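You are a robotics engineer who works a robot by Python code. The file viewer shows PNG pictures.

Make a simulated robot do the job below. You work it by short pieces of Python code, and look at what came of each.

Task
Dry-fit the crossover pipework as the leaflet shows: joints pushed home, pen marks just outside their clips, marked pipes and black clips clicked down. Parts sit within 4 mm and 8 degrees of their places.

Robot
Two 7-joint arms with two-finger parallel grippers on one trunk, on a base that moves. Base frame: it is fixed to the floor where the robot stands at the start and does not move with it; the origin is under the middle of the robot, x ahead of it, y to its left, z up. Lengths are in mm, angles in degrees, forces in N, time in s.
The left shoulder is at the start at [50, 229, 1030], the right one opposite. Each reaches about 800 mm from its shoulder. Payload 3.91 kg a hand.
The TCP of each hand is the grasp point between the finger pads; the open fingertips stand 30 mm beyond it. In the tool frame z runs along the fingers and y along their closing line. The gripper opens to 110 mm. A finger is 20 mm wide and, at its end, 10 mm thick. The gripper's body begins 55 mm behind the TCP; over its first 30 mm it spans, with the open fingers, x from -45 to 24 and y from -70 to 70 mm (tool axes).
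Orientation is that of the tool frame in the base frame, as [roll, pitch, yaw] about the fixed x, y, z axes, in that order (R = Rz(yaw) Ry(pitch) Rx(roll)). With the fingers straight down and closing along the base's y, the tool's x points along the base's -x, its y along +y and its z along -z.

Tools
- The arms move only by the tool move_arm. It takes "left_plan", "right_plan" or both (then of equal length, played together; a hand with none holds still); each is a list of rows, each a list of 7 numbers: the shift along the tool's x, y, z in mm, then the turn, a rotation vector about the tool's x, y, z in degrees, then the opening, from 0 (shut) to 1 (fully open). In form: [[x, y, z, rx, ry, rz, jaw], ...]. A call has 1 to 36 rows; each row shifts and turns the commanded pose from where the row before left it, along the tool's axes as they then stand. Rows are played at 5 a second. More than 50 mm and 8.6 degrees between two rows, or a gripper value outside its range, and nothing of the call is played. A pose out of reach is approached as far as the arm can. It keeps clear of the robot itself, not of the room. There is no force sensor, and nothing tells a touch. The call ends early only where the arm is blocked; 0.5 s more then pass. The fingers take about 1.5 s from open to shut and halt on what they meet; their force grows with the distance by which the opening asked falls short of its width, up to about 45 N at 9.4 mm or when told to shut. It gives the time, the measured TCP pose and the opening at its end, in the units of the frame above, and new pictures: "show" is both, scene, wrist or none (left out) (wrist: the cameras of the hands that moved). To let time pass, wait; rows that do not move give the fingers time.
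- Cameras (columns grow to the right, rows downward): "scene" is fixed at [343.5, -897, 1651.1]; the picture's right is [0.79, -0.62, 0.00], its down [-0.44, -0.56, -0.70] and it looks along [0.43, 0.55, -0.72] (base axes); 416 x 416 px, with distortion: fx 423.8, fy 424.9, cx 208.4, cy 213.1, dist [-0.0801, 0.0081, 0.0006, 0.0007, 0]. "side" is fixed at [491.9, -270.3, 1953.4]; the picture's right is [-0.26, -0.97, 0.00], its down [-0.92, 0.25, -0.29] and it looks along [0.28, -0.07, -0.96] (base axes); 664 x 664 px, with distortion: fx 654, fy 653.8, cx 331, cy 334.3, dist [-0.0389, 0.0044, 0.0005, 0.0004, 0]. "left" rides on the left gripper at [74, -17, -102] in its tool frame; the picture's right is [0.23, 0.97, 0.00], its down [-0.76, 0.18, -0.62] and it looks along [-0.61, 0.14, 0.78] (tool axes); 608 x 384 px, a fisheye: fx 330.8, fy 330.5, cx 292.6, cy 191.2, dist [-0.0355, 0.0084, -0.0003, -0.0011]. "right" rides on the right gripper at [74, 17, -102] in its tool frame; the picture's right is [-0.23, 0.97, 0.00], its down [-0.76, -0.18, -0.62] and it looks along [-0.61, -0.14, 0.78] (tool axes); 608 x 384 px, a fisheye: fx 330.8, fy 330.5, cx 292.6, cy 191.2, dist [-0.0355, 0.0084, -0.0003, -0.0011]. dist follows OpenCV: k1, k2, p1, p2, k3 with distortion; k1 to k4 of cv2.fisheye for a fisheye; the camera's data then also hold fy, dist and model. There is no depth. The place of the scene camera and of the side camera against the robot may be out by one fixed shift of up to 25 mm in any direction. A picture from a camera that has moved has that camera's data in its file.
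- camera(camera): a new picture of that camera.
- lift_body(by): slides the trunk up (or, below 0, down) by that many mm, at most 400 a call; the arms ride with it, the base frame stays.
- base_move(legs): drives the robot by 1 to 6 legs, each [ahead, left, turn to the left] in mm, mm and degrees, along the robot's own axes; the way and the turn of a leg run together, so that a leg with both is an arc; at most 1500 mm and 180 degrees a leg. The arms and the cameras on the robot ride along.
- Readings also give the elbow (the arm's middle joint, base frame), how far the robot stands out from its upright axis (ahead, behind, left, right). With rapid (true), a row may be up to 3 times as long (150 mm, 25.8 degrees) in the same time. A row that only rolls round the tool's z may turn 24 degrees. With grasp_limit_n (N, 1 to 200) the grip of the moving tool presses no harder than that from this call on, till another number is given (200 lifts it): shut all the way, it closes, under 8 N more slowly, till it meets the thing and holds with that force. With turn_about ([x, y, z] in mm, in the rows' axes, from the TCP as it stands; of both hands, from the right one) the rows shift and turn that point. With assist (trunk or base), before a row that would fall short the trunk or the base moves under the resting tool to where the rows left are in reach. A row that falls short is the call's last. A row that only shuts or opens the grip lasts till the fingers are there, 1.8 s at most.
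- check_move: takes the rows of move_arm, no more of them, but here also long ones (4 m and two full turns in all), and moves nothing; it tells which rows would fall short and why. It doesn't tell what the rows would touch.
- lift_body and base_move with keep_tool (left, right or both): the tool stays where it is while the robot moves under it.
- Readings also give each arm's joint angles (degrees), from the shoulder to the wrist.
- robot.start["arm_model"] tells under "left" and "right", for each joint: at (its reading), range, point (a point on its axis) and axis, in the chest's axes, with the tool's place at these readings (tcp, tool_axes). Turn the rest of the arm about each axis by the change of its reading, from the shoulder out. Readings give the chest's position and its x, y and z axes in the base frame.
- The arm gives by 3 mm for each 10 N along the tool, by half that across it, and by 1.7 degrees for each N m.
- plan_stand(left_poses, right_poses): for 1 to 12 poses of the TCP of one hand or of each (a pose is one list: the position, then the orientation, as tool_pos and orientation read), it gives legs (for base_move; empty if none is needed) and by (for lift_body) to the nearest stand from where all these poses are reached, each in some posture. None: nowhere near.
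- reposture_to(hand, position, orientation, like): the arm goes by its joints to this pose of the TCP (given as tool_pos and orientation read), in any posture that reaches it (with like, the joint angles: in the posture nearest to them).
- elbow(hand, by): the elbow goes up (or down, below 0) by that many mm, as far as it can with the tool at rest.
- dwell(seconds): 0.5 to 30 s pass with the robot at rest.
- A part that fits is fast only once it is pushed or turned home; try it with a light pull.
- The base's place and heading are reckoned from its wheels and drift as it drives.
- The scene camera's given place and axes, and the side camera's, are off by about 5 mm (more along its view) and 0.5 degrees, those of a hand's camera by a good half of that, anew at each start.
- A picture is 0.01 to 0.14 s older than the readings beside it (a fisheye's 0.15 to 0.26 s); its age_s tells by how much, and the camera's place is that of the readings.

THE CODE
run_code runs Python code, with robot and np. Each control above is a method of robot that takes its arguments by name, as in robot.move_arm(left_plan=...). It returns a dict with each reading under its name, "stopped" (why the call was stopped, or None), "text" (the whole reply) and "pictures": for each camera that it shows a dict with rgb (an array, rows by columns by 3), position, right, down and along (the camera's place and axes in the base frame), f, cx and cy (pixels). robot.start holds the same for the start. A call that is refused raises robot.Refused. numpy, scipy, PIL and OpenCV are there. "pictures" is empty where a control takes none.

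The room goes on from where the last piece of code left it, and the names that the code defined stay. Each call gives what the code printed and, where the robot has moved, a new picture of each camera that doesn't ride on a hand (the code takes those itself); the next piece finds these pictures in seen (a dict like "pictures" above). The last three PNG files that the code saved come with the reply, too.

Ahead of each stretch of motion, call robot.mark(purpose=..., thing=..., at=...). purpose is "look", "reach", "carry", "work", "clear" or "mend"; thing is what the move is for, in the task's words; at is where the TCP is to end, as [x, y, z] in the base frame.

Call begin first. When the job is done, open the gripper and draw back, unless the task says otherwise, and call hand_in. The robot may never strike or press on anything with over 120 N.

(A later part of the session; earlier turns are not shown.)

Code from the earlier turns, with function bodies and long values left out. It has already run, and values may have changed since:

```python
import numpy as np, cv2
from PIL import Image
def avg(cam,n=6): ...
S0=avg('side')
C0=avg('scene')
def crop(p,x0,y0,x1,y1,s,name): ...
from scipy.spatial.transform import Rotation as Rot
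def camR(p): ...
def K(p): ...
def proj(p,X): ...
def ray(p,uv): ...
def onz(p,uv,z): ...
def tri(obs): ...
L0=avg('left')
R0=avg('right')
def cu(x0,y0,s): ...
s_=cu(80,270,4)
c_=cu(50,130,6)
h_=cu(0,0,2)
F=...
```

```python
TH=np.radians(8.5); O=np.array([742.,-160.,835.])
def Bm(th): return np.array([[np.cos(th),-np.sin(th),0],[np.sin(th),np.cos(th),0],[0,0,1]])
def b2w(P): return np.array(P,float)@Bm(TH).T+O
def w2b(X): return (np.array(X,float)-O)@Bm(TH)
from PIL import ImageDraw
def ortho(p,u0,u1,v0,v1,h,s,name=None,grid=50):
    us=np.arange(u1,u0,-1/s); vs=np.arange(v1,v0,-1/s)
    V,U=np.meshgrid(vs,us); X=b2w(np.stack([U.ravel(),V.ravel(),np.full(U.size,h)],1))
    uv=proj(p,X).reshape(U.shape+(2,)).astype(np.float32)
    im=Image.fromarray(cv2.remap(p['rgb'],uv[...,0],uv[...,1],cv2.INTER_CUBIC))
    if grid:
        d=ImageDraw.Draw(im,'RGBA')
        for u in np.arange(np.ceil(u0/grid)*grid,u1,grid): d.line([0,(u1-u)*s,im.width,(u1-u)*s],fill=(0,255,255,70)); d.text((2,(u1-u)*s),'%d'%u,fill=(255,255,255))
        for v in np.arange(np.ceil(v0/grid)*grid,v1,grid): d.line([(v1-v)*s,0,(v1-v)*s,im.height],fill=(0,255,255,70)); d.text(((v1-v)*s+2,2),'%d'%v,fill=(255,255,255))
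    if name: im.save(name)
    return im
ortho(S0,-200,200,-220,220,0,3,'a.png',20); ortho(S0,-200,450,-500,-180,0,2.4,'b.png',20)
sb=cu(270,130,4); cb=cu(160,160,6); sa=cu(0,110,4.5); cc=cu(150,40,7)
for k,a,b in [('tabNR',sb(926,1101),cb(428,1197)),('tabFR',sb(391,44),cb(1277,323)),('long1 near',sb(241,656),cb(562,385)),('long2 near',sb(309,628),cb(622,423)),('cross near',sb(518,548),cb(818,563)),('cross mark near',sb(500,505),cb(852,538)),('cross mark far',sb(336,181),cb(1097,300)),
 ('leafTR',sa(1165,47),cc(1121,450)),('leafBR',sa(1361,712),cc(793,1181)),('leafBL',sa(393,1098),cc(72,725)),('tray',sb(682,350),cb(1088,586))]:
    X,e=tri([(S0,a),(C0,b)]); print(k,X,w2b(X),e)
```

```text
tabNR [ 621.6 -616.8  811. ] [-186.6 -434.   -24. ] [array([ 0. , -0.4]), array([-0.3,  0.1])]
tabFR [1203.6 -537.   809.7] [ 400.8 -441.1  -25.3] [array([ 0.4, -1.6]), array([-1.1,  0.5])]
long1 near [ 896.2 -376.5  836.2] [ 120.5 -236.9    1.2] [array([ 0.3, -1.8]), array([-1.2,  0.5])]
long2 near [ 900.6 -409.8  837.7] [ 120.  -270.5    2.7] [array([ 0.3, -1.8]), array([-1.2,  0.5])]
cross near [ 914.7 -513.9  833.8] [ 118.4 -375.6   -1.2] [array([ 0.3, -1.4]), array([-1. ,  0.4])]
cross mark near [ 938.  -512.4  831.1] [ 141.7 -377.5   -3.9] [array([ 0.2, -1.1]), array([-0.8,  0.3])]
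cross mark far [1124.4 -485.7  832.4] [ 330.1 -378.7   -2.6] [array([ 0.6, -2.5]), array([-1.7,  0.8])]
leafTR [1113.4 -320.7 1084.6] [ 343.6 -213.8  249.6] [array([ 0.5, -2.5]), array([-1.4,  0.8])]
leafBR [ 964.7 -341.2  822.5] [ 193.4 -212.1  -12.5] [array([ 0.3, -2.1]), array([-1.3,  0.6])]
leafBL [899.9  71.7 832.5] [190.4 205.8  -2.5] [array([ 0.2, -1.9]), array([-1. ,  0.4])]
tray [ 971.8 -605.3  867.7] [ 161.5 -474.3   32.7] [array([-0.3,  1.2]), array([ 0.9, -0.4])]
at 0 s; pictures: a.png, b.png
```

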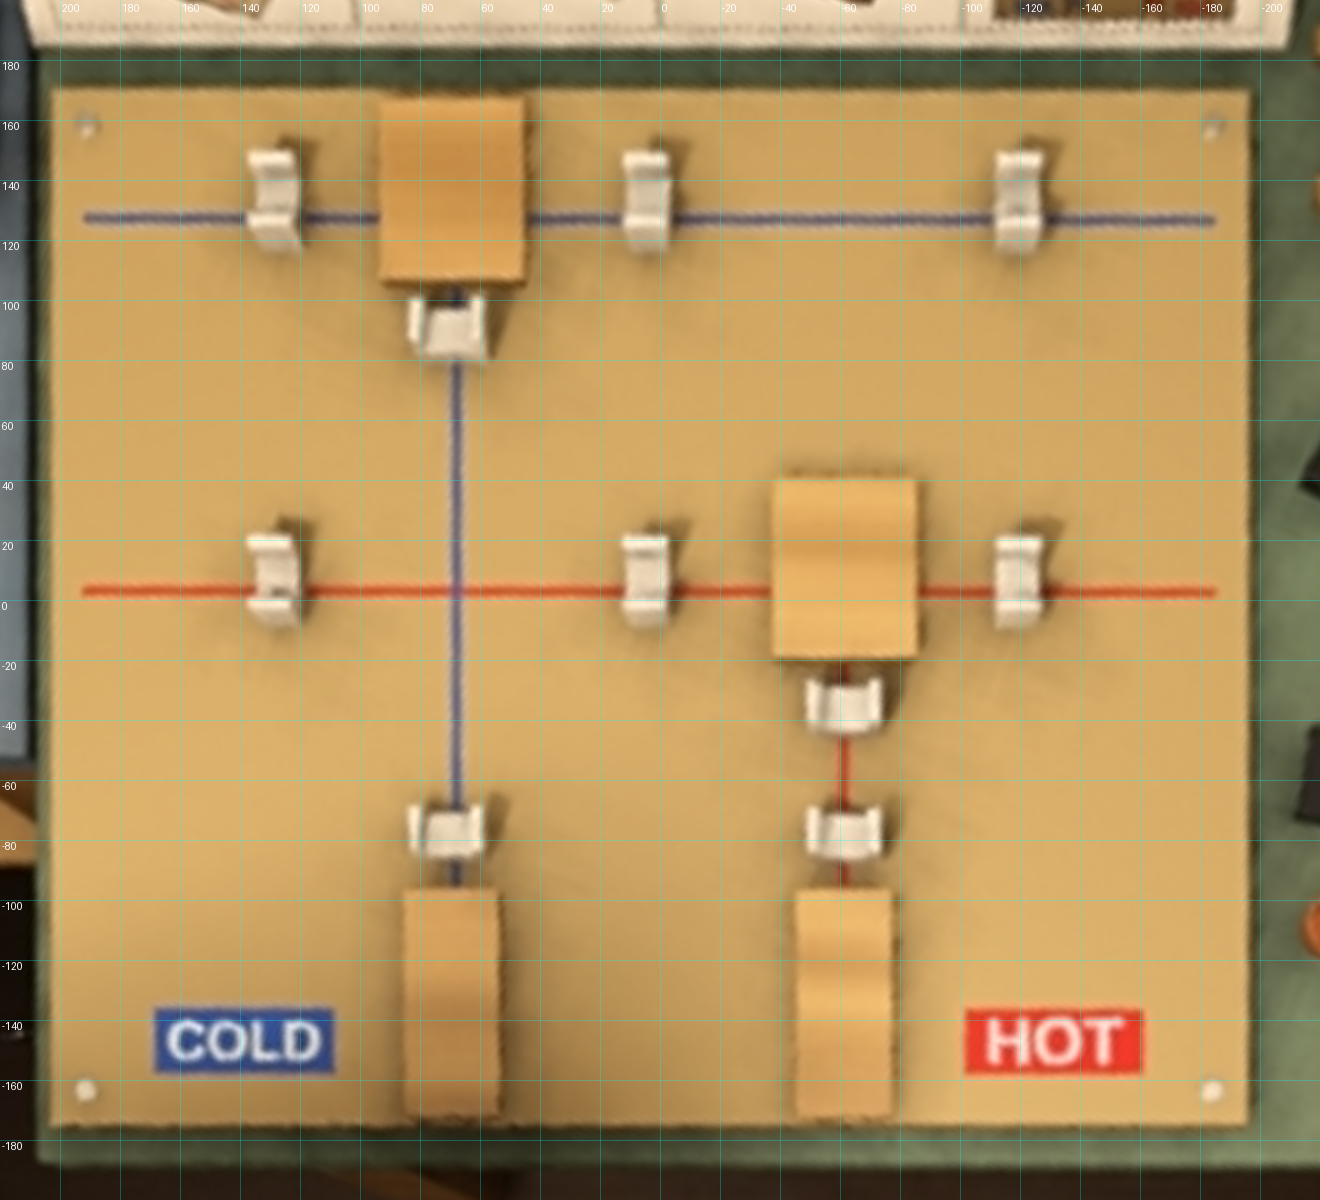

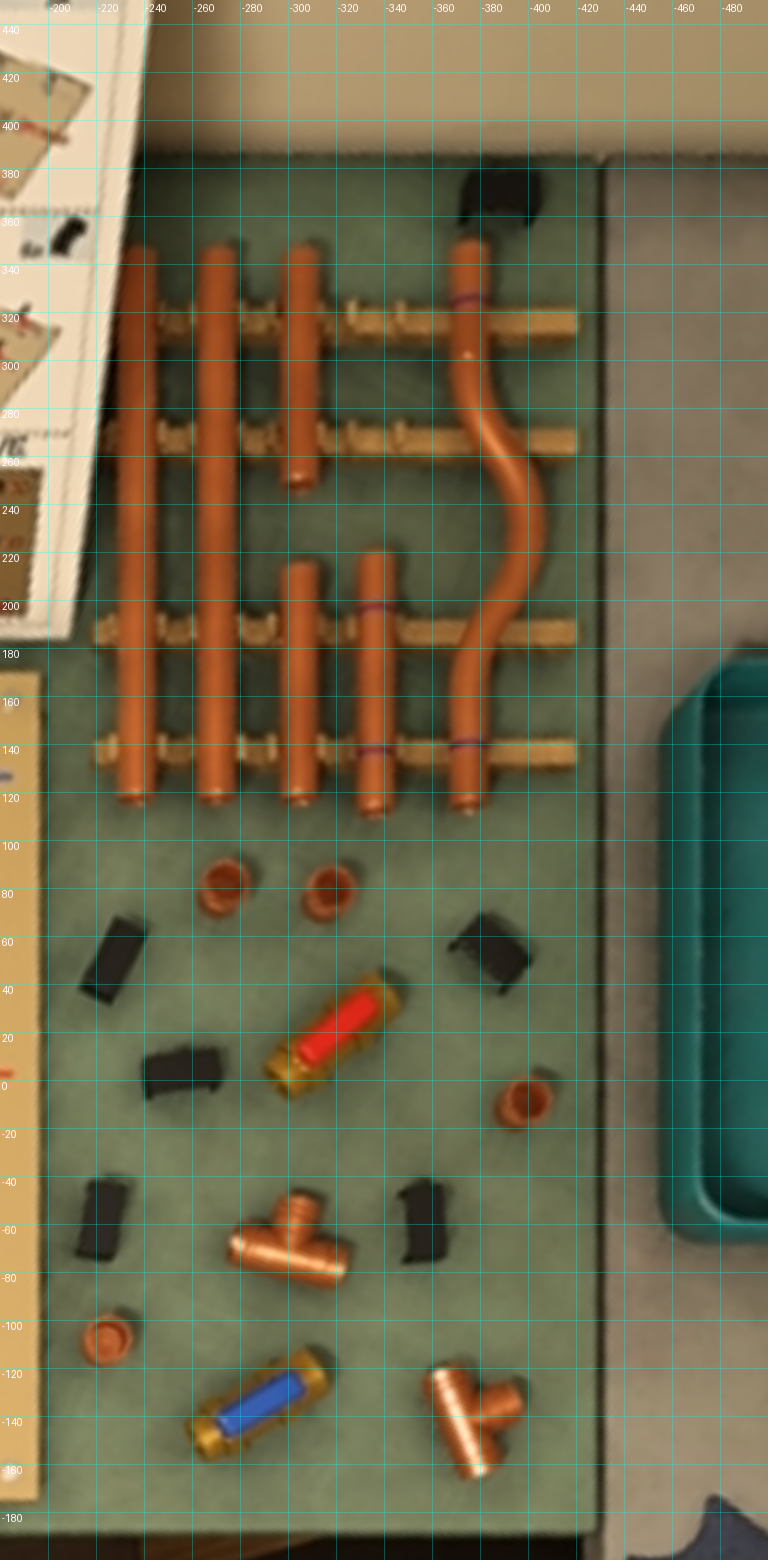

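```python
AM=robot.start['arm_model']
def Rtool(yaw_b,tx=0,ty=0):
    # tool down; yaw_b: direction of tool -x in board axes (0 = +u); then lean about tool x, y
    R=Bm(TH+np.radians(yaw_b))@np.diag([-1.,1,-1])
    return R@Rot.from_rotvec(np.radians([tx,0,0])).as_matrix()@Rot.from_rotvec(np.radians([0,ty,0])).as_matrix()
def rpy(R): return Rot.from_matrix(R).as_euler('xyz',degrees=True)
def Rof(o): return Rot.from_euler('xyz',o,degrees=True).as_matrix()
def pose(P,R): return [float(x) for x in list(b2w(P))+list(rpy(R))]
for name,ps in [('marked',[pose([168,-336,20],Rtool(0))]),('far short',[pose([295,-304,20],Rtool(0))]),('far clip',[pose([372,-388,20],Rtool(0))]),('far clip tilt',[pose([360,-388,20],Rtool(0,0,-30))]),
  ('all',[pose([295,-304,20],Rtool(0)),pose([127,180,40],Rtool(90)),pose([-140,-380,20],Rtool(0))])]:
    try:
        r=robot.plan_stand(right_poses=ps); print(name,r['text'])
    except robot.Refused as e: print(name,'ref',e)
im=np.clip(C0['rgb'].astype(float)*3,0,255).astype(np.uint8); crop(im,0,150,280,416,4,'a.png')
im=np.clip(S0['rgb'].astype(float)*2.5,0,255).astype(np.uint8); crop(im,0,380,664,664,2,'b.png')
im=np.clip(R0['rgb'].astype(float)*2.5,0,255).astype(np.uint8); crop(im,0,0,608,280,2.2,'c.png')
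```

```text
marked legs: [[375.0, -300.0, 0.0], [0.0, 0.0, 15.0]]
by: 0.0
far short legs: [[375.0, -375.0, 0.0], [0.0, 0.0, 60.0]]
by: 0.0
far clip legs: [[375.0, -375.0, 0.0], [0.0, 0.0, 60.0]]
by: 0.0
far clip tilt legs: [[375.0, -375.0, 0.0], [0.0, 0.0, 60.0]]
by: 0.0
all legs: [[375.0, -300.0, 0.0], [0.0, 0.0, 60.0]]
by: -100.0
at 0 s; pictures: scene, side, a.png, b.png, c.png
```

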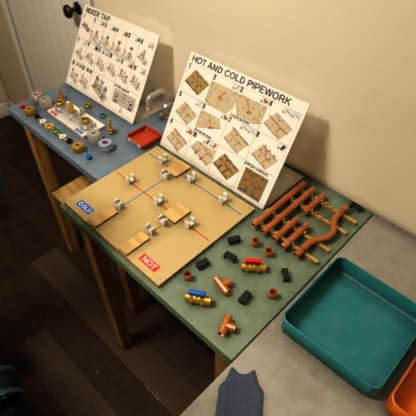

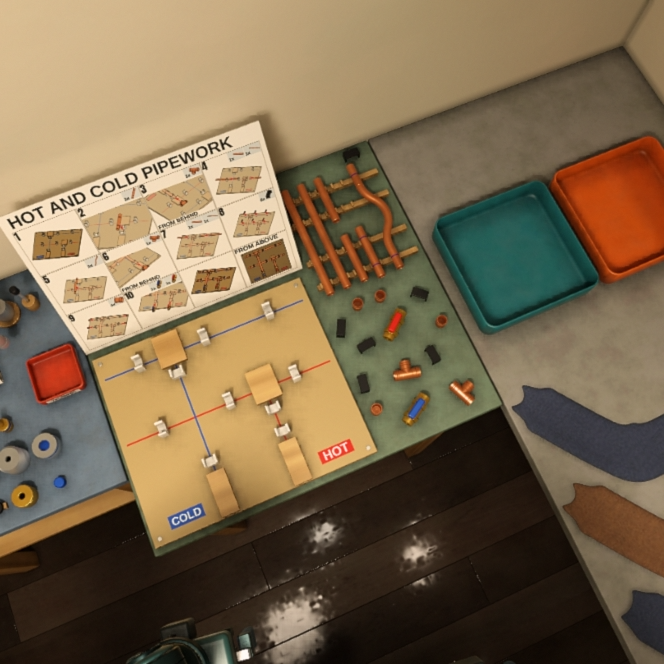

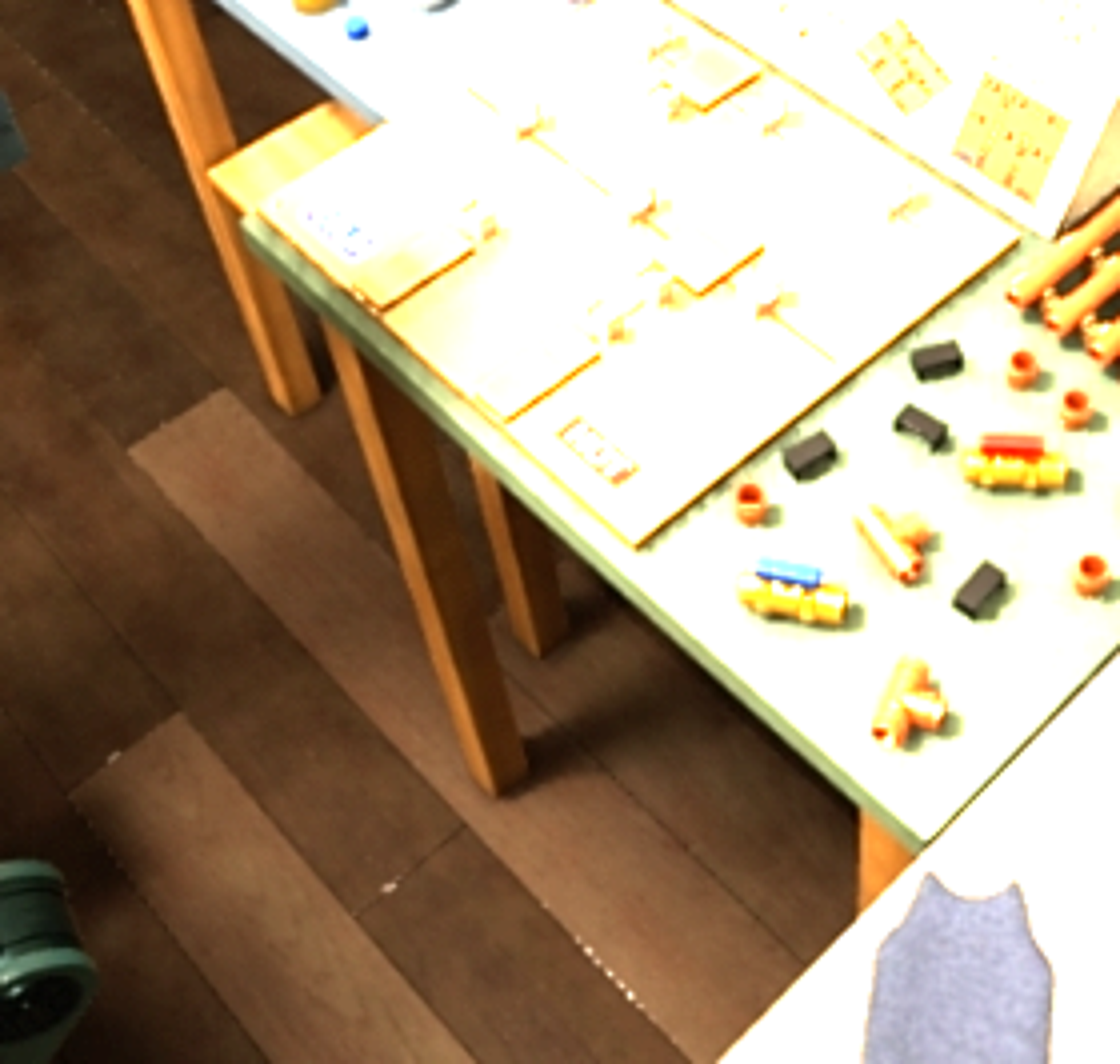

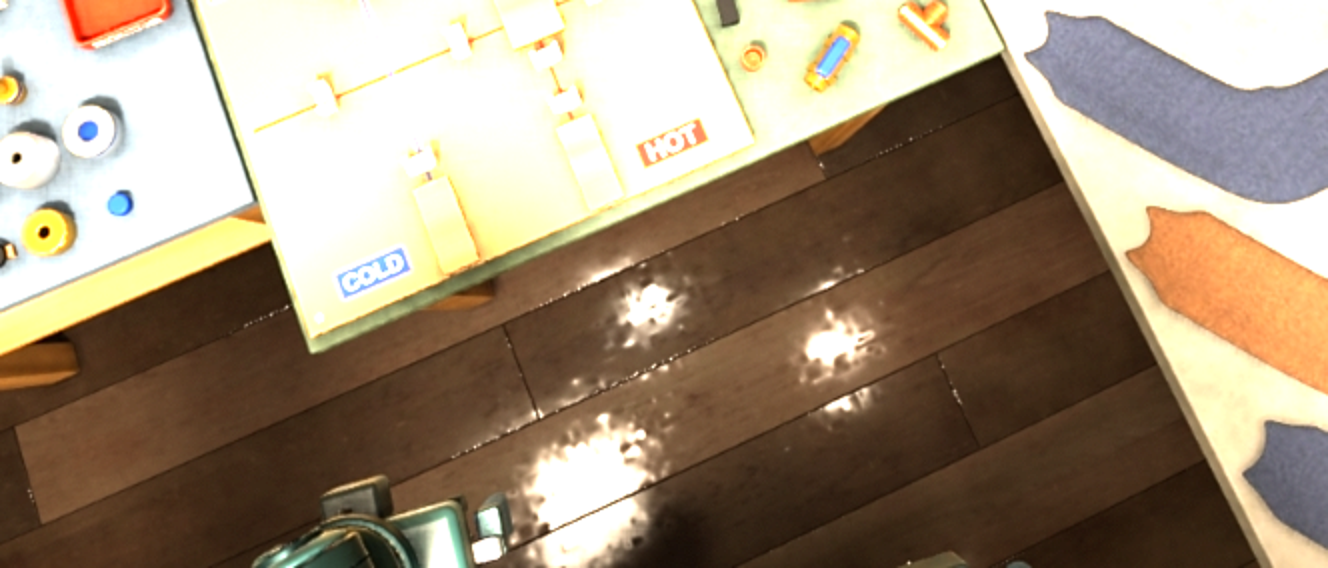

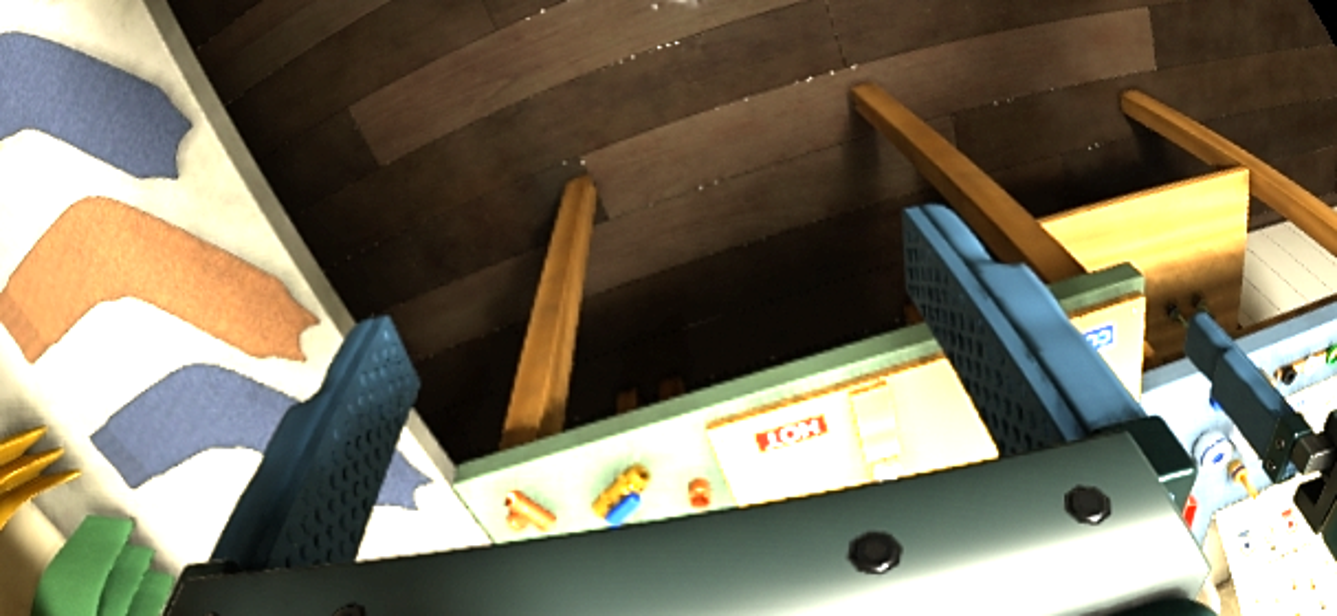

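```python
print('FL leg',w2b(onz(C0,[[495/4,150+796/4],[527/4,150+775/4],[472/4,150+776/4]],0)))
print('FR leg',w2b(onz(R0,[[567/2.2,185/2.2],[583/2.2,175/2.2],[597/2.2,185/2.2]],0)))
print('FL leg R',w2b(onz(R0,[[851/2.2,92/2.2],[870/2.2,84/2.2]],0)))
print('FR leg S',w2b(onz(S0,[[815/2,380+154/2]],0)))
print('grey edge',w2b(onz(S0,[[1003/2,380+50/2],[1270/2,380+565/2]],825)))
def fk(hand,q,full=False):
    m=AM[hand]; T=np.eye(4); pts=[];axs=[]
    for i in range(7):
        a=np.array(m['axis'][i]); a=a/np.linalg.norm(a); p=np.array(m['point'][i])
        pts.append(T[:3,:3]@p+T[:3,3]); axs.append(T[:3,:3]@a)
        R=Rot.from_rotvec(a*np.radians(q[i]-m['at'][i])).as_matrix(); Ti=np.eye(4); Ti[:3,:3]=R; Ti[:3,3]=p-R@p
        T=T@Ti
    X=T[:3,:3]@np.array(m['tcp'])+T[:3,3]; R=T[:3,:3]@np.array(m['tool_axes']).T
    return (X,R,np.array(pts),np.array(axs)) if full else (X,R)
for h in ('left','right'):
    X,R,pts,axs=fk(h,[0,0,0,0,0,0,0],True); print(h,X,R,pts,axs.round(2),sep='\n')
for ps in ([pose([-140,-380,20],Rtool(0))],[pose([127,180,40],Rtool(90))],[pose([330,-100,300],Rtool(0))],[pose([372,-388,20],Rtool(90))]):
    print(robot.plan_stand(right_poses=ps)['text'],'|',robot.plan_stand(left_poses=ps)['text'])
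```

```text
FL leg [[-155.7  146.  -835. ]
 [-117.   140.2 -835. ]
 [-158.2  181.3 -835. ]]
FR leg [[-154.6 -413.3 -835. ]
 [-161.5 -377.8 -835. ]
 [-133.  -361.8 -835. ]]
FL leg R [[-149.3  138.3 -835. ]
 [-154.4  177.5 -835. ]]
FR leg S [[-161.1 -363.3 -835. ]]
grey edge [[-188.8 -429.8  -10. ]
 [-643.2 -433.7  -10. ]]
left
[  49.8  229.  -800. ]
[[-1.  0. -0.]
 [ 0.  1. -0.]
 [ 0. -0. -1.]]
[[  50.   164.6    0. ]
 [  50.   229.     0. ]
 [  50.   229.   -93. ]
 [  69.9  229.  -310. ]
 [  49.9  229.  -406. ]
 [  49.9  228.9 -610. ]
 [  49.8  229.  -665. ]]
[[ 0. -1.  0.]
 [ 1.  0. -0.]
 [ 0.  0.  1.]
 [-0. -1.  0.]
 [ 0.  0.  1.]
 [-0. -1.  0.]
 [ 0.  0.  1.]]
right
[  49.9 -229.  -800. ]
[[-1. -0. -0.]
 [-0.  1.  0.]
 [ 0.  0. -1.]]
[[  50.  -164.6    0. ]
 [  50.  -229.     0. ]
 [  50.  -229.   -93. ]
 [  69.9 -229.  -310. ]
 [  49.9 -229.  -406. ]
 [  49.9 -229.  -610. ]
 [  49.9 -229.  -665. ]]
[[ 0. -1.  0.]
 [-1.  0.  0.]
 [-0. -0. -1.]
 [ 0. -1. -0.]
 [-0.  0. -1.]
 [ 0. -1. -0.]
 [-0.  0. -1.]]
legs: [[225.0, -75.0, 0.0]]
by: 0.0 | legs: [[375.0, -375.0, 0.0]]
by: 0.0
legs: [[300.0, 225.0, 0.0]]
by: 0.0 | legs: [[300.0, -225.0, 0.0]]
by: 0.0
legs: [[375.0, -300.0, 0.0], [0.0, 0.0, 90.0]]
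by: 200.0 | legs: [[375.0, -300.0, 0.0], [0.0, 0.0, -60.0]]
by: 100.0
legs: [[375.0, -375.0, 0.0], [0.0, 0.0, 60.0]]
by: 0.0 | legs: [[375.0, -375.0, 0.0], [0.0, 0.0, -90.0]]
by: 0.0
at 0 s; pictures: scene, side
```

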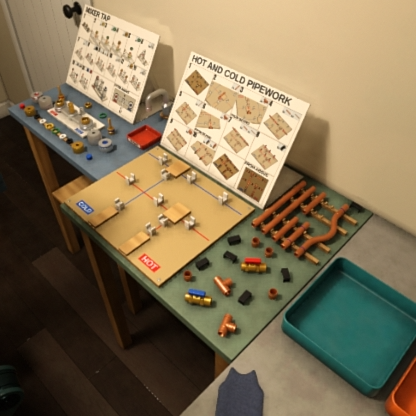

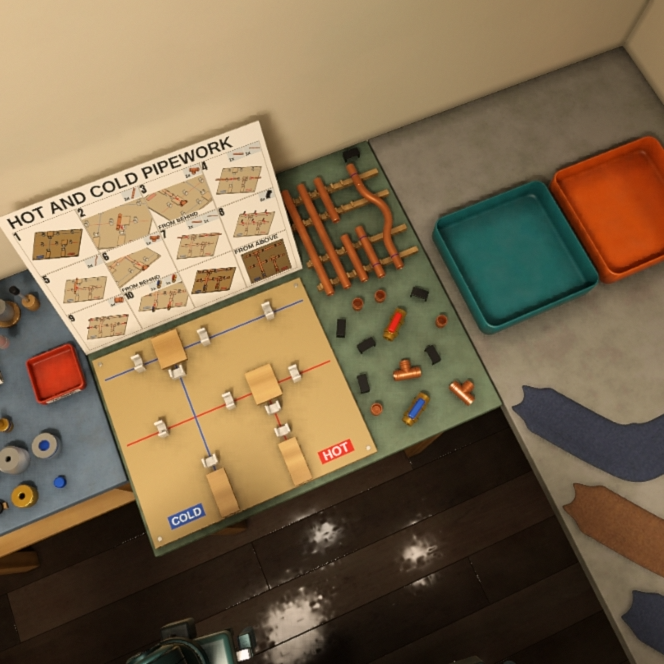

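```python
def Rx(a): c,s=np.cos(a),np.sin(a); return np.array([[1,0,0],[0,c,-s],[0,s,c]])
def Ry(a): c,s=np.cos(a),np.sin(a); return np.array([[c,0,s],[0,1,0],[-s,0,c]])
def Rz(a): c,s=np.cos(a),np.sin(a); return np.array([[c,-s,0],[s,c,0],[0,0,1]])
def ik_all(hand,X,R,n=72):
    # chest frame; returns list of (q, elbow)
    sg=-1 if hand=='right' else 1
    S=np.array([50,229*sg,0.]); W=X-190*R[:,2]; d=W-S; D=np.linalg.norm(d)
    l1=np.hypot(310,20); l2=np.hypot(300,20)
    if D>l1+l2-1: return []
    q4=np.pi-np.arccos((l1*l1+l2*l2-D*D)/(2*l1*l2))+np.arctan(20/310)+np.arctan(20/300)
    w0=np.array([20,0,-310.])+Ry(-q4)@np.array([-20,0,-300.]); e0=np.array([20,0,-310.])
    a0=w0/np.linalg.norm(w0); b0=e0-a0*(e0@a0); b0/=np.linalg.norm(b0); F0=np.stack([a0,b0,np.cross(a0,b0)],1)
    a=d/D; r=np.array([0,0,-1.])-a*(-a[2]); r/=np.linalg.norm(r); t=np.cross(a,r); out=[]
    rng=np.array(AM[hand]['range'])
    for ps in np.linspace(-np.pi,np.pi,n,endpoint=False):
        b=r*np.cos(ps)+t*np.sin(ps); R3=np.stack([a,b,np.cross(a,b)],1)@F0.T
        e=Rot.from_matrix(R3).as_euler('YXZ')
        for ee in (e,np.array([e[0]+np.pi,np.pi-e[1],e[2]+np.pi])):
            q1,q2,q3=-ee[0],sg*ee[1],sg*ee[2]
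            Rw=(R3@Ry(-q4)).T@R@np.diag([-1.,1,-1]); w=Rot.from_matrix(Rw).as_euler('ZYZ')
            for ww in (w,np.array([w[0]+np.pi,-w[1],w[2]+np.pi])):
                q=np.degrees([q1,q2,q3,q4,sg*ww[0],-ww[1],sg*ww[2]]); q=(q+180)%360-180
                m=np.minimum(q-rng[:,0],rng[:,1]-q)
                if m.min()>0: out.append((q,S+R3@e0,m.min()))
    return out
import warnings; warnings.filterwarnings('ignore')
X,R=fk('right',AM['right']['at']); s=ik_all('right',X,R,360); print(min(s,key=lambda a:np.abs(a[0]-AM['right']['at']).max()))
KP={'mk':([168,-336,30],Rtool(0)),'mk_pl':([-60,-61,38],Rtool(0)),'tee1':([-74,-300,20],Rtool(168)),'tee2':([-140,-371,20],Rtool(108)),'tee_pl':([150,68,40],Rtool(0)),
'shortfar':([265,-304,30],Rtool(0)),'shortfar_hi':([265,-304,90],Rtool(0)),'coldL':([127,180,40],Rtool(-90)),'coldL_hi':([127,180,100],Rtool(-90)),'hotR':([3,-170,40],Rtool(90)),
'cross':([232,-415,25],Rtool(0,-48)),'cross_pl':([3,85,60],Rtool(0,42)),'farclip':([355,-388,20],Rtool(0,0,30)),
'capL':([127,175,40],Rtool(90,0,40)),'capR':([3,-165,40],Rtool(-90,0,40)),'capR2':([127,-165,40],Rtool(-90,0,40)),'valve':([-135,-287,20],Rtool(-57)),'valve_pl':([-140,-61,40],Rtool(0))}
for k,(P,R) in KP.items(): print(k,(Bm(TH).T@R)[:,2].round(2))
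def score(u,v,hd,zc,hand='right',KP=KP,verb=False):
    Rc=Bm(TH+np.radians(hd)); C=b2w([u,v,0]); C[2]=zc; res={}
    for k,(P,R) in KP.items():
        s=ik_all(hand,Rc.T@(b2w(P)-C),Rc.T@R,24)
        s=[a for a in s if a[1][2]+zc>835+130 and not(np.hypot(a[1][0],a[1][1])<230)]
        res[k]=max([a[2] for a in s],default=-1)
        if verb and s: b=max(s,key=lambda a:a[2]); print(k,b[0].round(),b[1].round(),round(b[2]))
    return res
for hd in (20,35,50,65):
  for zc in (1030,1130,1200):
    r=score(-385,-130,hd,zc); print(hd,zc,{k:int(v) for k,v in r.items() if v<22})
```

```text
(array([   2.5,  128.3,   32.7,   93.7,  -44.5,  114.8, -154.8]), array([  58. , -465.7,  201. ]), np.float64(0.17308537754604458))
mk [ 0.  0. -1.]
mk_pl [ 0.  0. -1.]
tee1 [ 0.  0. -1.]
tee2 [ 0.  0. -1.]
tee_pl [ 0.  0. -1.]
shortfar [ 0.  0. -1.]
shortfar_hi [ 0.  0. -1.]
coldL [ 0.  0. -1.]
coldL_hi [ 0.  0. -1.]
hotR [ 0.  0. -1.]
cross [-0.   0.7 -0.7]
cross_pl [-0.  -0.7 -0.7]
farclip [-0.5  0.  -0.9]
capL [ 0.  -0.6 -0.8]
capR [-0.   0.6 -0.8]
capR2 [-0.   0.6 -0.8]
valve [ 0.  0. -1.]
valve_pl [ 0.  0. -1.]
20 1030 {'tee1': -1, 'tee2': -1, 'coldL': -1, 'coldL_hi': -1, 'hotR': 17, 'cross_pl': -1, 'farclip': -1, 'capL': -1, 'capR': 8, 'valve': -1, 'valve_pl': 14}
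20 1130 {'tee1': -1, 'tee2': -1, 'coldL': -1, 'coldL_hi': -1, 'hotR': 18, 'cross_pl': -1, 'farclip': -1, 'capL': -1, 'capR': 12, 'valve': -1, 'valve_pl': 15}
20 1200 {'tee1': 3, 'tee2': -1, 'tee_pl': 19, 'coldL': -1, 'coldL_hi': -1, 'cross_pl': -1, 'farclip': -1, 'capL': -1, 'capR': 19, 'valve': -1, 'valve_pl': 20}
35 1030 {'mk_pl': 10, 'tee1': -1, 'tee2': -1, 'coldL_hi': 21, 'hotR': 4, 'cross_pl': 7, 'farclip': -1, 'capL': -1, 'capR': -1, 'valve': -1, 'valve_pl': 3}
35 1130 {'mk_pl': 11, 'tee1': -1, 'tee2': -1, 'hotR': 5, 'cross_pl': 11, 'farclip': -1, 'capL': -1, 'capR': 3, 'valve': -1, 'valve_pl': 4}
35 1200 {'mk_pl': 16, 'tee1': -1, 'tee2': -1, 'coldL': 21, 'hotR': 11, 'cross_pl': 10, 'farclip': -1, 'capL': -1, 'capR': 11, 'valve': -1, 'valve_pl': 9}
50 1030 {'mk_pl': -1, 'tee1': -1, 'tee2': -1, 'hotR': -1, 'cross_pl': 11, 'farclip': -1, 'capL': -1, 'capR': -1, 'capR2': 17, 'valve': -1, 'valve_pl': -1}
50 1130 {'mk_pl': -1, 'tee1': -1, 'tee2': -1, 'hotR': -1, 'cross_pl': 12, 'farclip': -1, 'capL': -1, 'capR': -1, 'capR2': 21, 'valve': -1, 'valve_pl': -1}
50 1200 {'mk_pl': 5, 'tee1': -1, 'tee2': -1, 'hotR': 1, 'cross_pl': 17, 'farclip': -1, 'capL': -1, 'capR': 6, 'valve': -1, 'valve_pl': -1}
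65 1030 {'mk_pl': -1, 'tee1': -1, 'tee2': -1, 'hotR': -1, 'cross': 20, 'cross_pl': 8, 'farclip': -1, 'capL': 9, 'capR': -1, 'capR2': 15, 'valve': -1, 'valve_pl': -1}
65 1130 {'mk_pl': -1, 'tee1': -1, 'tee2': -1, 'hotR': -1, 'cross': 16, 'cross_pl': 17, 'farclip': -1, 'capL': 9, 'capR': -1, 'capR2': 19, 'valve': -1, 'valve_pl': -1}
65 1200 {'mk_pl': -1, 'tee1': -1, 'tee2': -1, 'hotR': -1, 'cross': 16, 'cross_pl': 18, 'farclip': -1, 'capL': 12, 'capR': 7, 'valve': -1, 'valve_pl': -1}
at 0 s; pictures: none, as the robot has not moved
```

```python
KP['farclip']=([360,-388,20],Rtool(0,0,-25)); KP['capL']=([127,175,40],Rtool(90,0,-40)); KP['capR']=([3,-165,40],Rtool(-90,0,-40)); KP['capR2']=([127,-165,40],Rtool(-90,0,-40))
KP['valve_pl2']=([-140,68,40],Rtool(0)); KP['clipN']=([-58,-222,30],Rtool(0))
best=[]
for u in (-385,-430,-480):
 for v in (-150,-90):
  for hd in (15,30,45,60):
    rs=[score(u,v,hd,zc) for zc in (1100,1270)]
    r={k:max(a[k] for a in rs) for k in KP}
    print(u,v,hd,{k:(int(rs[0][k]),int(rs[1][k])) for k,x in r.items() if x<12})
```

```text
-385 -150 15 {'tee2': (-1, 7), 'tee_pl': (5, -1), 'coldL': (-1, -1), 'coldL_hi': (-1, -1), 'cross_pl': (-1, -1), 'valve': (-1, 10)}
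-385 -150 30 {'tee1': (-1, 9), 'tee2': (-1, 3), 'coldL': (-1, -1), 'coldL_hi': (-1, -1), 'cross_pl': (0, -1), 'valve': (-1, 3)}
-385 -150 45 {'tee1': (-1, 5), 'tee2': (-1, 3), 'valve': (-1, 0), 'clipN': (-1, 6)}
-385 -150 60 {'mk_pl': (-1, 11), 'tee1': (-1, 5), 'tee2': (-1, 9), 'hotR': (-1, 8), 'valve': (-1, 1), 'valve_pl': (-1, 7), 'clipN': (-1, 2)}
-385 -90 15 {'tee2': (-1, 9), 'coldL': (-1, -1), 'coldL_hi': (-1, -1), 'cross_pl': (-1, -1), 'valve': (-1, 8)}
-385 -90 30 {'tee1': (-1, 9), 'tee2': (-1, 7), 'valve': (-1, 3), 'clipN': (-1, 10)}
-385 -90 45 {'tee1': (-1, 7), 'tee2': (-1, 10), 'hotR': (-1, 11), 'valve': (-1, 2), 'valve_pl': (-1, 7), 'clipN': (-1, 4)}
-385 -90 60 {'mk_pl': (-1, 5), 'tee1': (-1, 10), 'hotR': (-1, 7), 'valve': (-1, -1), 'valve_pl': (-1, 0), 'clipN': (-1, 3)}
-430 -150 15 {'tee_pl': (-1, -1), 'coldL': (-1, -1), 'coldL_hi': (-1, -1), 'cross_pl': (-1, -1), 'capL': (-1, -1)}
-430 -150 30 {'tee2': (-1, 7), 'coldL': (-1, -1), 'coldL_hi': (-1, -1), 'cross_pl': (-1, -1), 'valve': (-1, 8)}
-430 -150 45 {'tee1': (-1, 10), 'tee2': (-1, 7), 'valve': (-1, 3), 'clipN': (-1, 11)}
-430 -150 60 {'tee1': (-1, 9), 'tee2': (-1, 10), 'valve': (-1, 3), 'valve_pl': (-1, 8), 'clipN': (-1, 7)}
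-430 -90 15 {'coldL': (-1, -1), 'coldL_hi': (-1, -1), 'cross': (-1, -1), 'cross_pl': (-1, -1), 'farclip': (-1, -1)}
-430 -90 30 {'tee2': (-1, 11), 'cross_pl': (9, 9), 'valve': (-1, 7)}
-430 -90 45 {'valve': (-1, 5), 'valve_pl': (-1, 9), 'clipN': (-1, 10)}
-430 -90 60 {'mk_pl': (-1, 9), 'tee2': (0, 4), 'valve': (-1, 8), 'valve_pl': (-1, 2), 'clipN': (-1, 8)}
-480 -150 15 {'tee_pl': (-1, -1), 'shortfar': (-1, -1), 'shortfar_hi': (-1, -1), 'coldL': (-1, -1), 'coldL_hi': (-1, -1), 'cross': (-1, -1), 'cross_pl': (-1, -1), 'farclip': (-1, -1), 'capL': (-1, -1)}
-480 -150 30 {'tee_pl': (-1, -1), 'coldL': (-1, -1), 'coldL_hi': (-1, -1), 'cross': (-1, -1), 'cross_pl': (-1, -1)}
-480 -150 45 {'tee2': (-1, 11), 'coldL': (-1, -1), 'coldL_hi': (-1, -1), 'cross_pl': (7, -1), 'valve': (-1, 8)}
-480 -150 60 {'valve': (-1, 7)}
-480 -90 15 {'tee_pl': (-1, -1), 'shortfar': (-1, -1), 'shortfar_hi': (-1, -1), 'coldL': (-1, -1), 'coldL_hi': (-1, -1), 'cross': (-1, -1), 'cross_pl': (-1, -1), 'farclip': (-1, -1), 'capL': (-1, -1)}
-480 -90 30 {'coldL': (-1, -1), 'coldL_hi': (-1, -1), 'cross': (-1, -1), 'cross_pl': (6, -1), 'farclip': (-1, -1)}
-480 -90 45 {'cross': (-1, -1), 'valve': (-1, 10)}
-480 -90 60 {'cross': (-1, -1), 'valve_pl': (-1, 6)}
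at 0 s; pictures: none, as the robot has not moved
```

```python
def Ds(u,v,hd,zc):
    Rc=Bm(TH+np.radians(hd)); C=b2w([u,v,0]); C[2]=zc; S=C+Rc@[50,-229,0]
    return {k:int(np.linalg.norm(b2w(P)-190*R[:,2]-S)) for k,(P,R) in KP.items()}, w2b(S)
for (u,v,hd) in [(-430,-90,35),(-440,-70,38),(-420,-60,32),(-460,-80,45),(-400,-60,25)]:
  for zc in (1130,1200,1270):
    r=score(u,v,hd,zc); D,S=Ds(u,v,hd,zc)
    print(u,v,hd,zc,S.round(),{k:(int(r[k]),D[k]) for k in KP if r[k]<15 or D[k]>575})
score(-430,-80,35,1230,verb=True);
```

```text
-430 -90 35 1130 [-258. -249.  295.] {'mk_pl': (11, 280), 'tee1': (-1, 208), 'tee2': (-1, 189), 'coldL': (30, 579), 'coldL_hi': (31, 576), 'hotR': (10, 280), 'cross': (23, 595), 'cross_pl': (13, 537), 'capR': (11, 349), 'valve': (-1, 154), 'valve_pl': (0, 231), 'clipN': (-1, 215)}
-430 -90 35 1200 [-258. -249.  365.] {'tee1': (3, 245), 'tee2': (0, 229), 'coldL': (28, 591), 'coldL_hi': (31, 581), 'cross': (-1, 616), 'cross_pl': (12, 554), 'farclip': (41, 581), 'capR': (12, 377), 'valve': (-1, 201), 'valve_pl': (6, 259), 'clipN': (4, 248)}
-430 -90 35 1270 [-258. -249.  435.] {'tee1': (14, 294), 'tee2': (11, 281), 'coldL': (-1, 611), 'coldL_hi': (27, 594), 'cross': (-1, 643), 'cross_pl': (16, 578), 'farclip': (20, 605), 'valve': (6, 259), 'clipN': (14, 294)}
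-440 -70 38 1130 [-260. -220.  295.] {'mk_pl': (7, 263), 'tee1': (-1, 219), 'tee2': (-1, 210), 'hotR': (9, 275), 'cross': (-1, 612), 'cross_pl': (11, 514), 'capR': (7, 334), 'capR2': (11, 438), 'valve': (-1, 165), 'valve_pl': (-1, 209), 'clipN': (-1, 215)}
-440 -70 38 1200 [-260. -220.  365.] {'mk_pl': (12, 289), 'tee1': (5, 254), 'tee2': (4, 247), 'cross': (-1, 632), 'cross_pl': (14, 531), 'farclip': (35, 590), 'capR': (12, 363), 'valve': (-1, 209), 'valve_pl': (2, 240), 'clipN': (4, 248)}
-440 -70 38 1270 [-260. -220.  435.] {'tee2': (14, 296), 'coldL': (33, 592), 'cross': (-1, 659), 'farclip': (-1, 614), 'valve': (8, 265), 'valve_pl': (12, 285), 'clipN': (14, 294)}
-420 -60 32 1130 [-256. -228.  295.] {'mk_pl': (8, 266), 'tee1': (-1, 213), 'tee2': (-1, 203), 'hotR': (9, 273), 'cross': (21, 605), 'cross_pl': (13, 519), 'capR': (10, 336), 'capR2': (14, 439), 'valve': (-1, 159), 'valve_pl': (-1, 213), 'clipN': (-1, 212)}
-420 -60 32 1200 [-256. -228.  365.] {'mk_pl': (13, 291), 'tee1': (4, 249), 'tee2': (2, 240), 'hotR': (14, 297), 'cross': (-1, 625), 'cross_pl': (14, 536), 'farclip': (38, 585), 'capR': (12, 365), 'valve': (-1, 205), 'valve_pl': (3, 243), 'clipN': (3, 245)}
-420 -60 32 1270 [-256. -228.  435.] {'tee1': (14, 298), 'tee2': (13, 290), 'coldL': (25, 595), 'coldL_hi': (31, 578), 'cross': (-1, 652), 'farclip': (13, 609), 'valve': (7, 262), 'valve_pl': (12, 288), 'clipN': (13, 292)}
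-460 -80 45 1130 [-263. -207.  295.] {'mk_pl': (6, 258), 'tee1': (0, 227), 'tee2': (-1, 222), 'hotR': (10, 275), 'cross': (-1, 622), 'cross_pl': (10, 504), 'farclip': (41, 581), 'capR': (13, 330), 'capR2': (9, 436), 'valve': (-1, 173), 'valve_pl': (-1, 201), 'clipN': (-1, 218)}
-460 -80 45 1200 [-263. -207.  365.] {'mk_pl': (11, 284), 'tee1': (7, 261), 'tee2': (6, 257), 'cross': (-1, 642), 'farclip': (29, 597), 'capR': (12, 360), 'valve': (-1, 216), 'valve_pl': (1, 233), 'clipN': (5, 251)}
-460 -80 45 1270 [-263. -207.  435.] {'shortfar': (43, 578), 'coldL': (38, 585), 'cross': (-1, 668), 'farclip': (-1, 621), 'valve': (9, 270), 'valve_pl': (10, 279), 'clipN': (14, 297)}
-400 -60 25 1130 [-258. -246.  295.] {'mk_pl': (10, 279), 'tee1': (-1, 209), 'tee2': (-1, 191), 'coldL': (22, 578), 'hotR': (10, 279), 'cross': (22, 596), 'cross_pl': (10, 535), 'valve': (-1, 154), 'valve_pl': (0, 229), 'clipN': (-1, 214)}
-400 -60 25 1200 [-258. -246.  365.] {'tee1': (4, 246), 'tee2': (0, 231), 'coldL': (19, 590), 'coldL_hi': (22, 579), 'cross': (-1, 617), 'cross_pl': (12, 552), 'farclip': (41, 582), 'capR': (13, 376), 'valve': (-1, 201), 'valve_pl': (6, 257), 'clipN': (4, 248)}
-400 -60 25 1270 [-258. -246.  435.] {'tee1': (14, 295), 'tee2': (11, 282), 'coldL': (8, 609), 'coldL_hi': (18, 592), 'cross': (-1, 644), 'cross_pl': (10, 577), 'farclip': (19, 606), 'valve': (6, 259), 'clipN': (14, 294)}
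mk [  9.  84. -34.  87.  84. -64.  36.] [  73. -536.  -43.] 51
mk_pl [  84.   51. -120.  126.   65.  -65.  117.] [ 257. -459.  -31.] 18
tee1 [-56. 132. -27. 136.   0. -23.  -6.] [ 226. -466.   98.] 8
tee2 [163.  68. 108. 138.   0. -27.  24.] [  85. -524.   91.] 6
tee_pl [ 72.  30. -91.  65.  80. -75.  71.] [ 315. -367.  -84.] 40
shortfar [ 65.  68. -88.  57.  94. -67.  24.] [ 174. -508.  -58.] 48
shortfar_hi [  81.   72. -100.   64.   96.  -72.   26.] [ 162. -518.  -22.] 43
coldL [ 75.   6. -93.  36. -95.  75. -23.] [ 349. -241.  -84.] 29
coldL_hi [ 80.  10. -92.  45. -94.  80. -19.] [ 354. -263.  -53.] 33
hotR [  74.   78. -109.  125.   66.  -65.   -1.] [ 130. -528.  -30.] 19
cross_pl [  85.   -1. -126.   57.  -74.  100.  -90.] [ 357. -207.  -39.] 15
farclip [  65.   64. -102.   35.  111.  -37.    3.] [ 189. -498.  -69.] 33
capL [ 67.  32. -91.  69.  94. -33. -27.] [ 302. -375. -107.] 55
capR [  77.   49. -115.  109. -103.  100.   11.] [ 260. -450.  -58.] 15
capR2 [  88.   43. -127.   84.  -96.   90.  -11.] [ 288. -428.  -22.] 20
valve [ -64.  126.  -21.  144.    0.  -39. -144.] [ 219. -483.   61.] 0
valve_pl [  85.   40. -127.  135.   57.  -66.  138.] [ 295. -417.  -33.] 9
valve_pl2 [  74.   24. -106.  114.   67.  -76.  130.] [ 329. -335.  -86.] 30
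clipN [-56. 126.  -5. 136.  44. -33. 125.] [ 210. -481.   84.] 8
at 0 s; pictures: none, as the robot has not moved
```

```python
def rows_from(X0,R0_,poses,jaw=1.0):
    rows=[]; X,R=np.array(X0,float),R0_
    for p in poses:
        Xn,Rn=p[0],p[1]; j=p[2] if len(p)>2 else jaw
        rows.append([float(a) for a in list(R.T@(Xn-X))+list(np.degrees(Rot.from_matrix(R.T@Rn).as_rotvec()))+[j]]); X,R=Xn,Rn
    return rows
st=robot.start
def dry(u,v,hd,zc,seq):
    Rc=Bm(TH+np.radians(hd)); C=b2w([u,v,0]); C[2]=zc
    ps=[(Rc.T@(b2w(P)-C)+np.array(st['chest position']),Rc.T@R) for P,R in seq]
    return robot.check_move(right_plan=rows_from(st['right_tool_pos'],Rof(st['right_orientation']),ps))
r=dry(-430,-90,35,1270,[([50,-330,200],Rtool(0)),([168,-336,30],Rtool(0)),([168,-336,90],Rtool(0)),([-60,-61,90],Rtool(0)),([-60,-61,38],Rtool(0)),([-60,-150,120],Rtool(80)),([-74,-300,100],Rtool(168)),([-74,-300,20],Rtool(168))])
print(r)
r=dry(-430,-90,35,1270,[([50,-330,200],Rtool(0)),([168,-336,30],Rtool(0)),([168,-336,90],Rtool(0)),([-60,-61,90],Rtool(0)),([-60,-61,38],Rtool(0)),([-60,-150,120],Rtool(0)),([-74,-300,100],Rtool(-12)),([-74,-300,20],Rtool(-12))])
print(r)
```

```text
{'stopped': None, 'text': 'right hand would fall short: row 7, 8 (row 7: joint 7 at its end (1 is at the shoulder); short by 129.0 mm and 75.0 degrees; another posture of the arm reaches the last pose; with assist the robot looks for a place from which the rows are in reach)', 'right hand would fall short': 'row 7, 8 (row 7: joint 7 at its end (1 is at the shoulder); short by 129.0 mm and 75.0 degrees; another posture of the arm reaches the last pose; with assist the robot looks for a place from which the rows are in reach)', 'pictures': {}}
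{'stopped': None, 'text': 'every row is in reach', 'every row is in reach': '', 'pictures': {}}
at 0 s; pictures: scene, side
```

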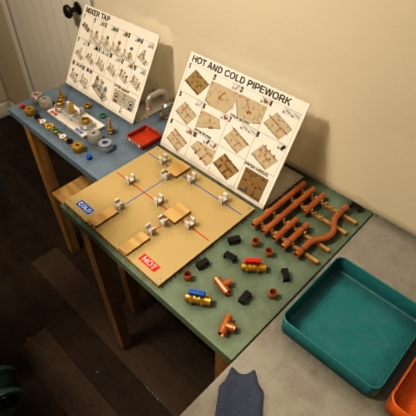

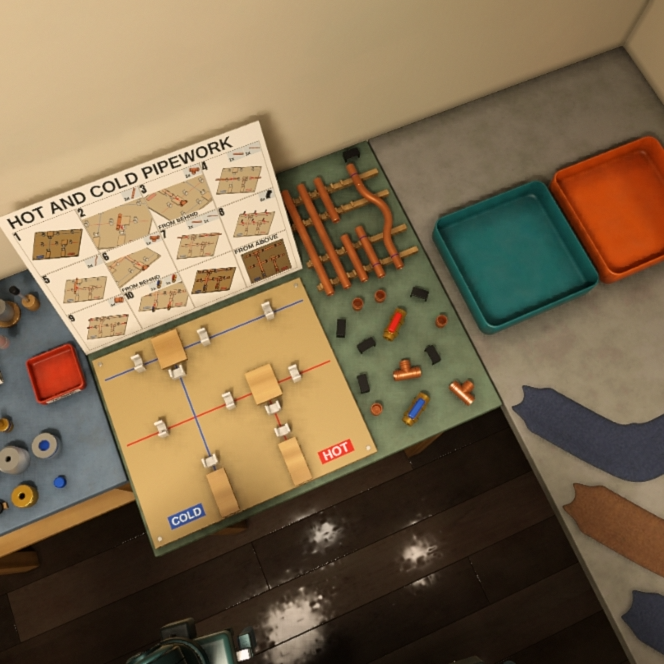

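```python
T=Rtool
def D(name,zc,seq,stand=(-430,-90,35)):
    try: r=dry(*stand,zc,seq)['text']
    except robot.Refused as e: r='REF '+str(e)
    print(name,zc,r[:230])
a0=([80,-300,200],T(0))
for zc in (1280,1200):
  D('tee1',zc,[a0,([-60,-61,38],T(0)),([-60,-61,100],T(0)),([-74,-300,80],T(-12)),([-74,-300,15],T(-12)),([-74,-300,90],T(-12)),([0,-200,100],T(-100)),([30,-61,90],T(-180)),([5,-61,38],T(-180)),([50,-200,120],T(-90)),([197,-304,30],T(0)),([3,-170,38],T(-90))])
  D('tee2',zc,[a0,([-140,-371,90],T(-72)),([-140,-371,15],T(-72)),([-140,-371,90],T(-72)),([0,-200,120],T(-120)),([150,68,90],T(-180)),([127,68,38],T(-180))])
  D('valves',zc,[a0,([-135,-287,90],T(-57)),([-135,-287,15],T(-57)),([-135,-287,100],T(-57)),([-150,68,90],T(0)),([-130,68,38],T(0)),([-130,68,100],T(0)),([18,-318,90],T(-52)),([18,-318,15],T(-52)),([-150,-61,100],T(0)),([-150,-61,38],T(0))])
for zc in (1200,1130,1060):
  D('cold',zc,[a0,([267,-304,90],T(0)),([267,-304,30],T(0)),([200,-304,90],T(0)),([127,185,90],T(-90)),([127,185,38],T(-90))])
  D('cross0',zc,[a0,([232,-415,100],T(0,-48)),([232,-415,25],T(0,-48)),([232,-415,100],T(0,-48)),([100,-150,150],T(0,0)),([3,85,120],T(0,42)),([3,85,58],T(0,42))])
  D('cross180',zc,[a0,([100,-350,150],T(-90)),([232,-415,100],T(-180,48)),([232,-415,25],T(-180,48)),([232,-415,100],T(-180,48)),([100,-150,150],T(-180,0)),([3,85,120],T(-180,-42)),([3,85,58],T(-180,-42))])
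  D('farclip',zc,[a0,([330,-388,70],T(0,0,-28)),([360,-388,20],T(0,0,-28)),([300,-388,100],T(0,0,-28)),([127,-100,100],T(-90,0,-28))])
```

```text
tee1 1280 every row is in reach
tee2 1280 every row is in reach
valves 1280 right hand would fall short: row 2, 4, 5 (row 2: joint 4 at its end (1 is at the shoulder); short by 58.0 mm and 13.0 degrees; another posture of the arm reaches the last pose; with assist the robot looks for a place from which th
tee1 1200 right hand would fall short: row 4, 5, 6, 7 (row 4: joint 4 at its end (1 is at the shoulder); short by 142.0 mm and 7.0 degrees; another posture of the arm reaches the last pose; with assist the robot looks for a place from which
tee2 1200 right hand would fall short: row 2, 3, 4, 5 (row 2: joint 4 at its end (1 is at the shoulder); short by 94.0 mm and 26.0 degrees; another posture of the arm reaches the last pose; with assist the robot looks for a place from which
valves 1200 right hand would fall short: row 2, 3, 4, 5, 6, 7, 8, 10, 11 (row 2: joint 4 at its end (1 is at the shoulder); short by 108.0 mm and 25.0 degrees; another posture of the arm reaches the last pose; with assist the robot looks for 
cold 1200 every row is in reach
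cross0 1200 right hand would fall short: row 2, 3, 4, 5, 6, 7 (row 2: joint 7 at its end (1 is at the shoulder); short by 79.0 mm and 18.0 degrees; another posture of the arm reaches the last pose; with assist the robot looks for a place from
cross180 1200 right hand would fall short: row 4 (row 4: the arm is stretched; short by 16.0 mm and 0.0 degrees; another posture of the arm reaches the last pose; with assist the robot looks for a place from which the rows are in reach)
farclip 1200 every row is in reach
cold 1130 every row is in reach
cross0 1130 right hand would fall short: row 2, 3, 4, 5, 6 (row 2: joint 7 at its end (1 is at the shoulder); short by 66.0 mm and 15.0 degrees; another posture of the arm reaches the last pose; with assist the robot looks for a place from wh
cross180 1130 right hand would fall short: row 7, 8 (row 7: joint 1, 2 at its end (1 is at the shoulder); short by 112.0 mm and 18.0 degrees; another posture of the arm reaches the last pose; with assist the robot looks for a place from which t
farclip 1130 every row is in reach
cold 1060 every row is in reach
cross0 1060 right hand would fall short: row 2, 3, 4, 6, 7 (row 2: joint 7 at its end (1 is at the shoulder); short by 43.0 mm and 10.0 degrees; the last pose is in reach with the trunk moved by 50.0 mm; with assist the robot looks for a plac
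cross180 1060 right hand would fall short: row 7, 8 (row 7: joint 1, 2 at its end (1 is at the shoulder); short by 103.0 mm and 17.0 degrees; the last pose is in reach with the trunk moved by 50.0 mm; with assist the robot looks for a place fro
farclip 1060 every row is in reach
at 0 s; pictures: scene, side
```

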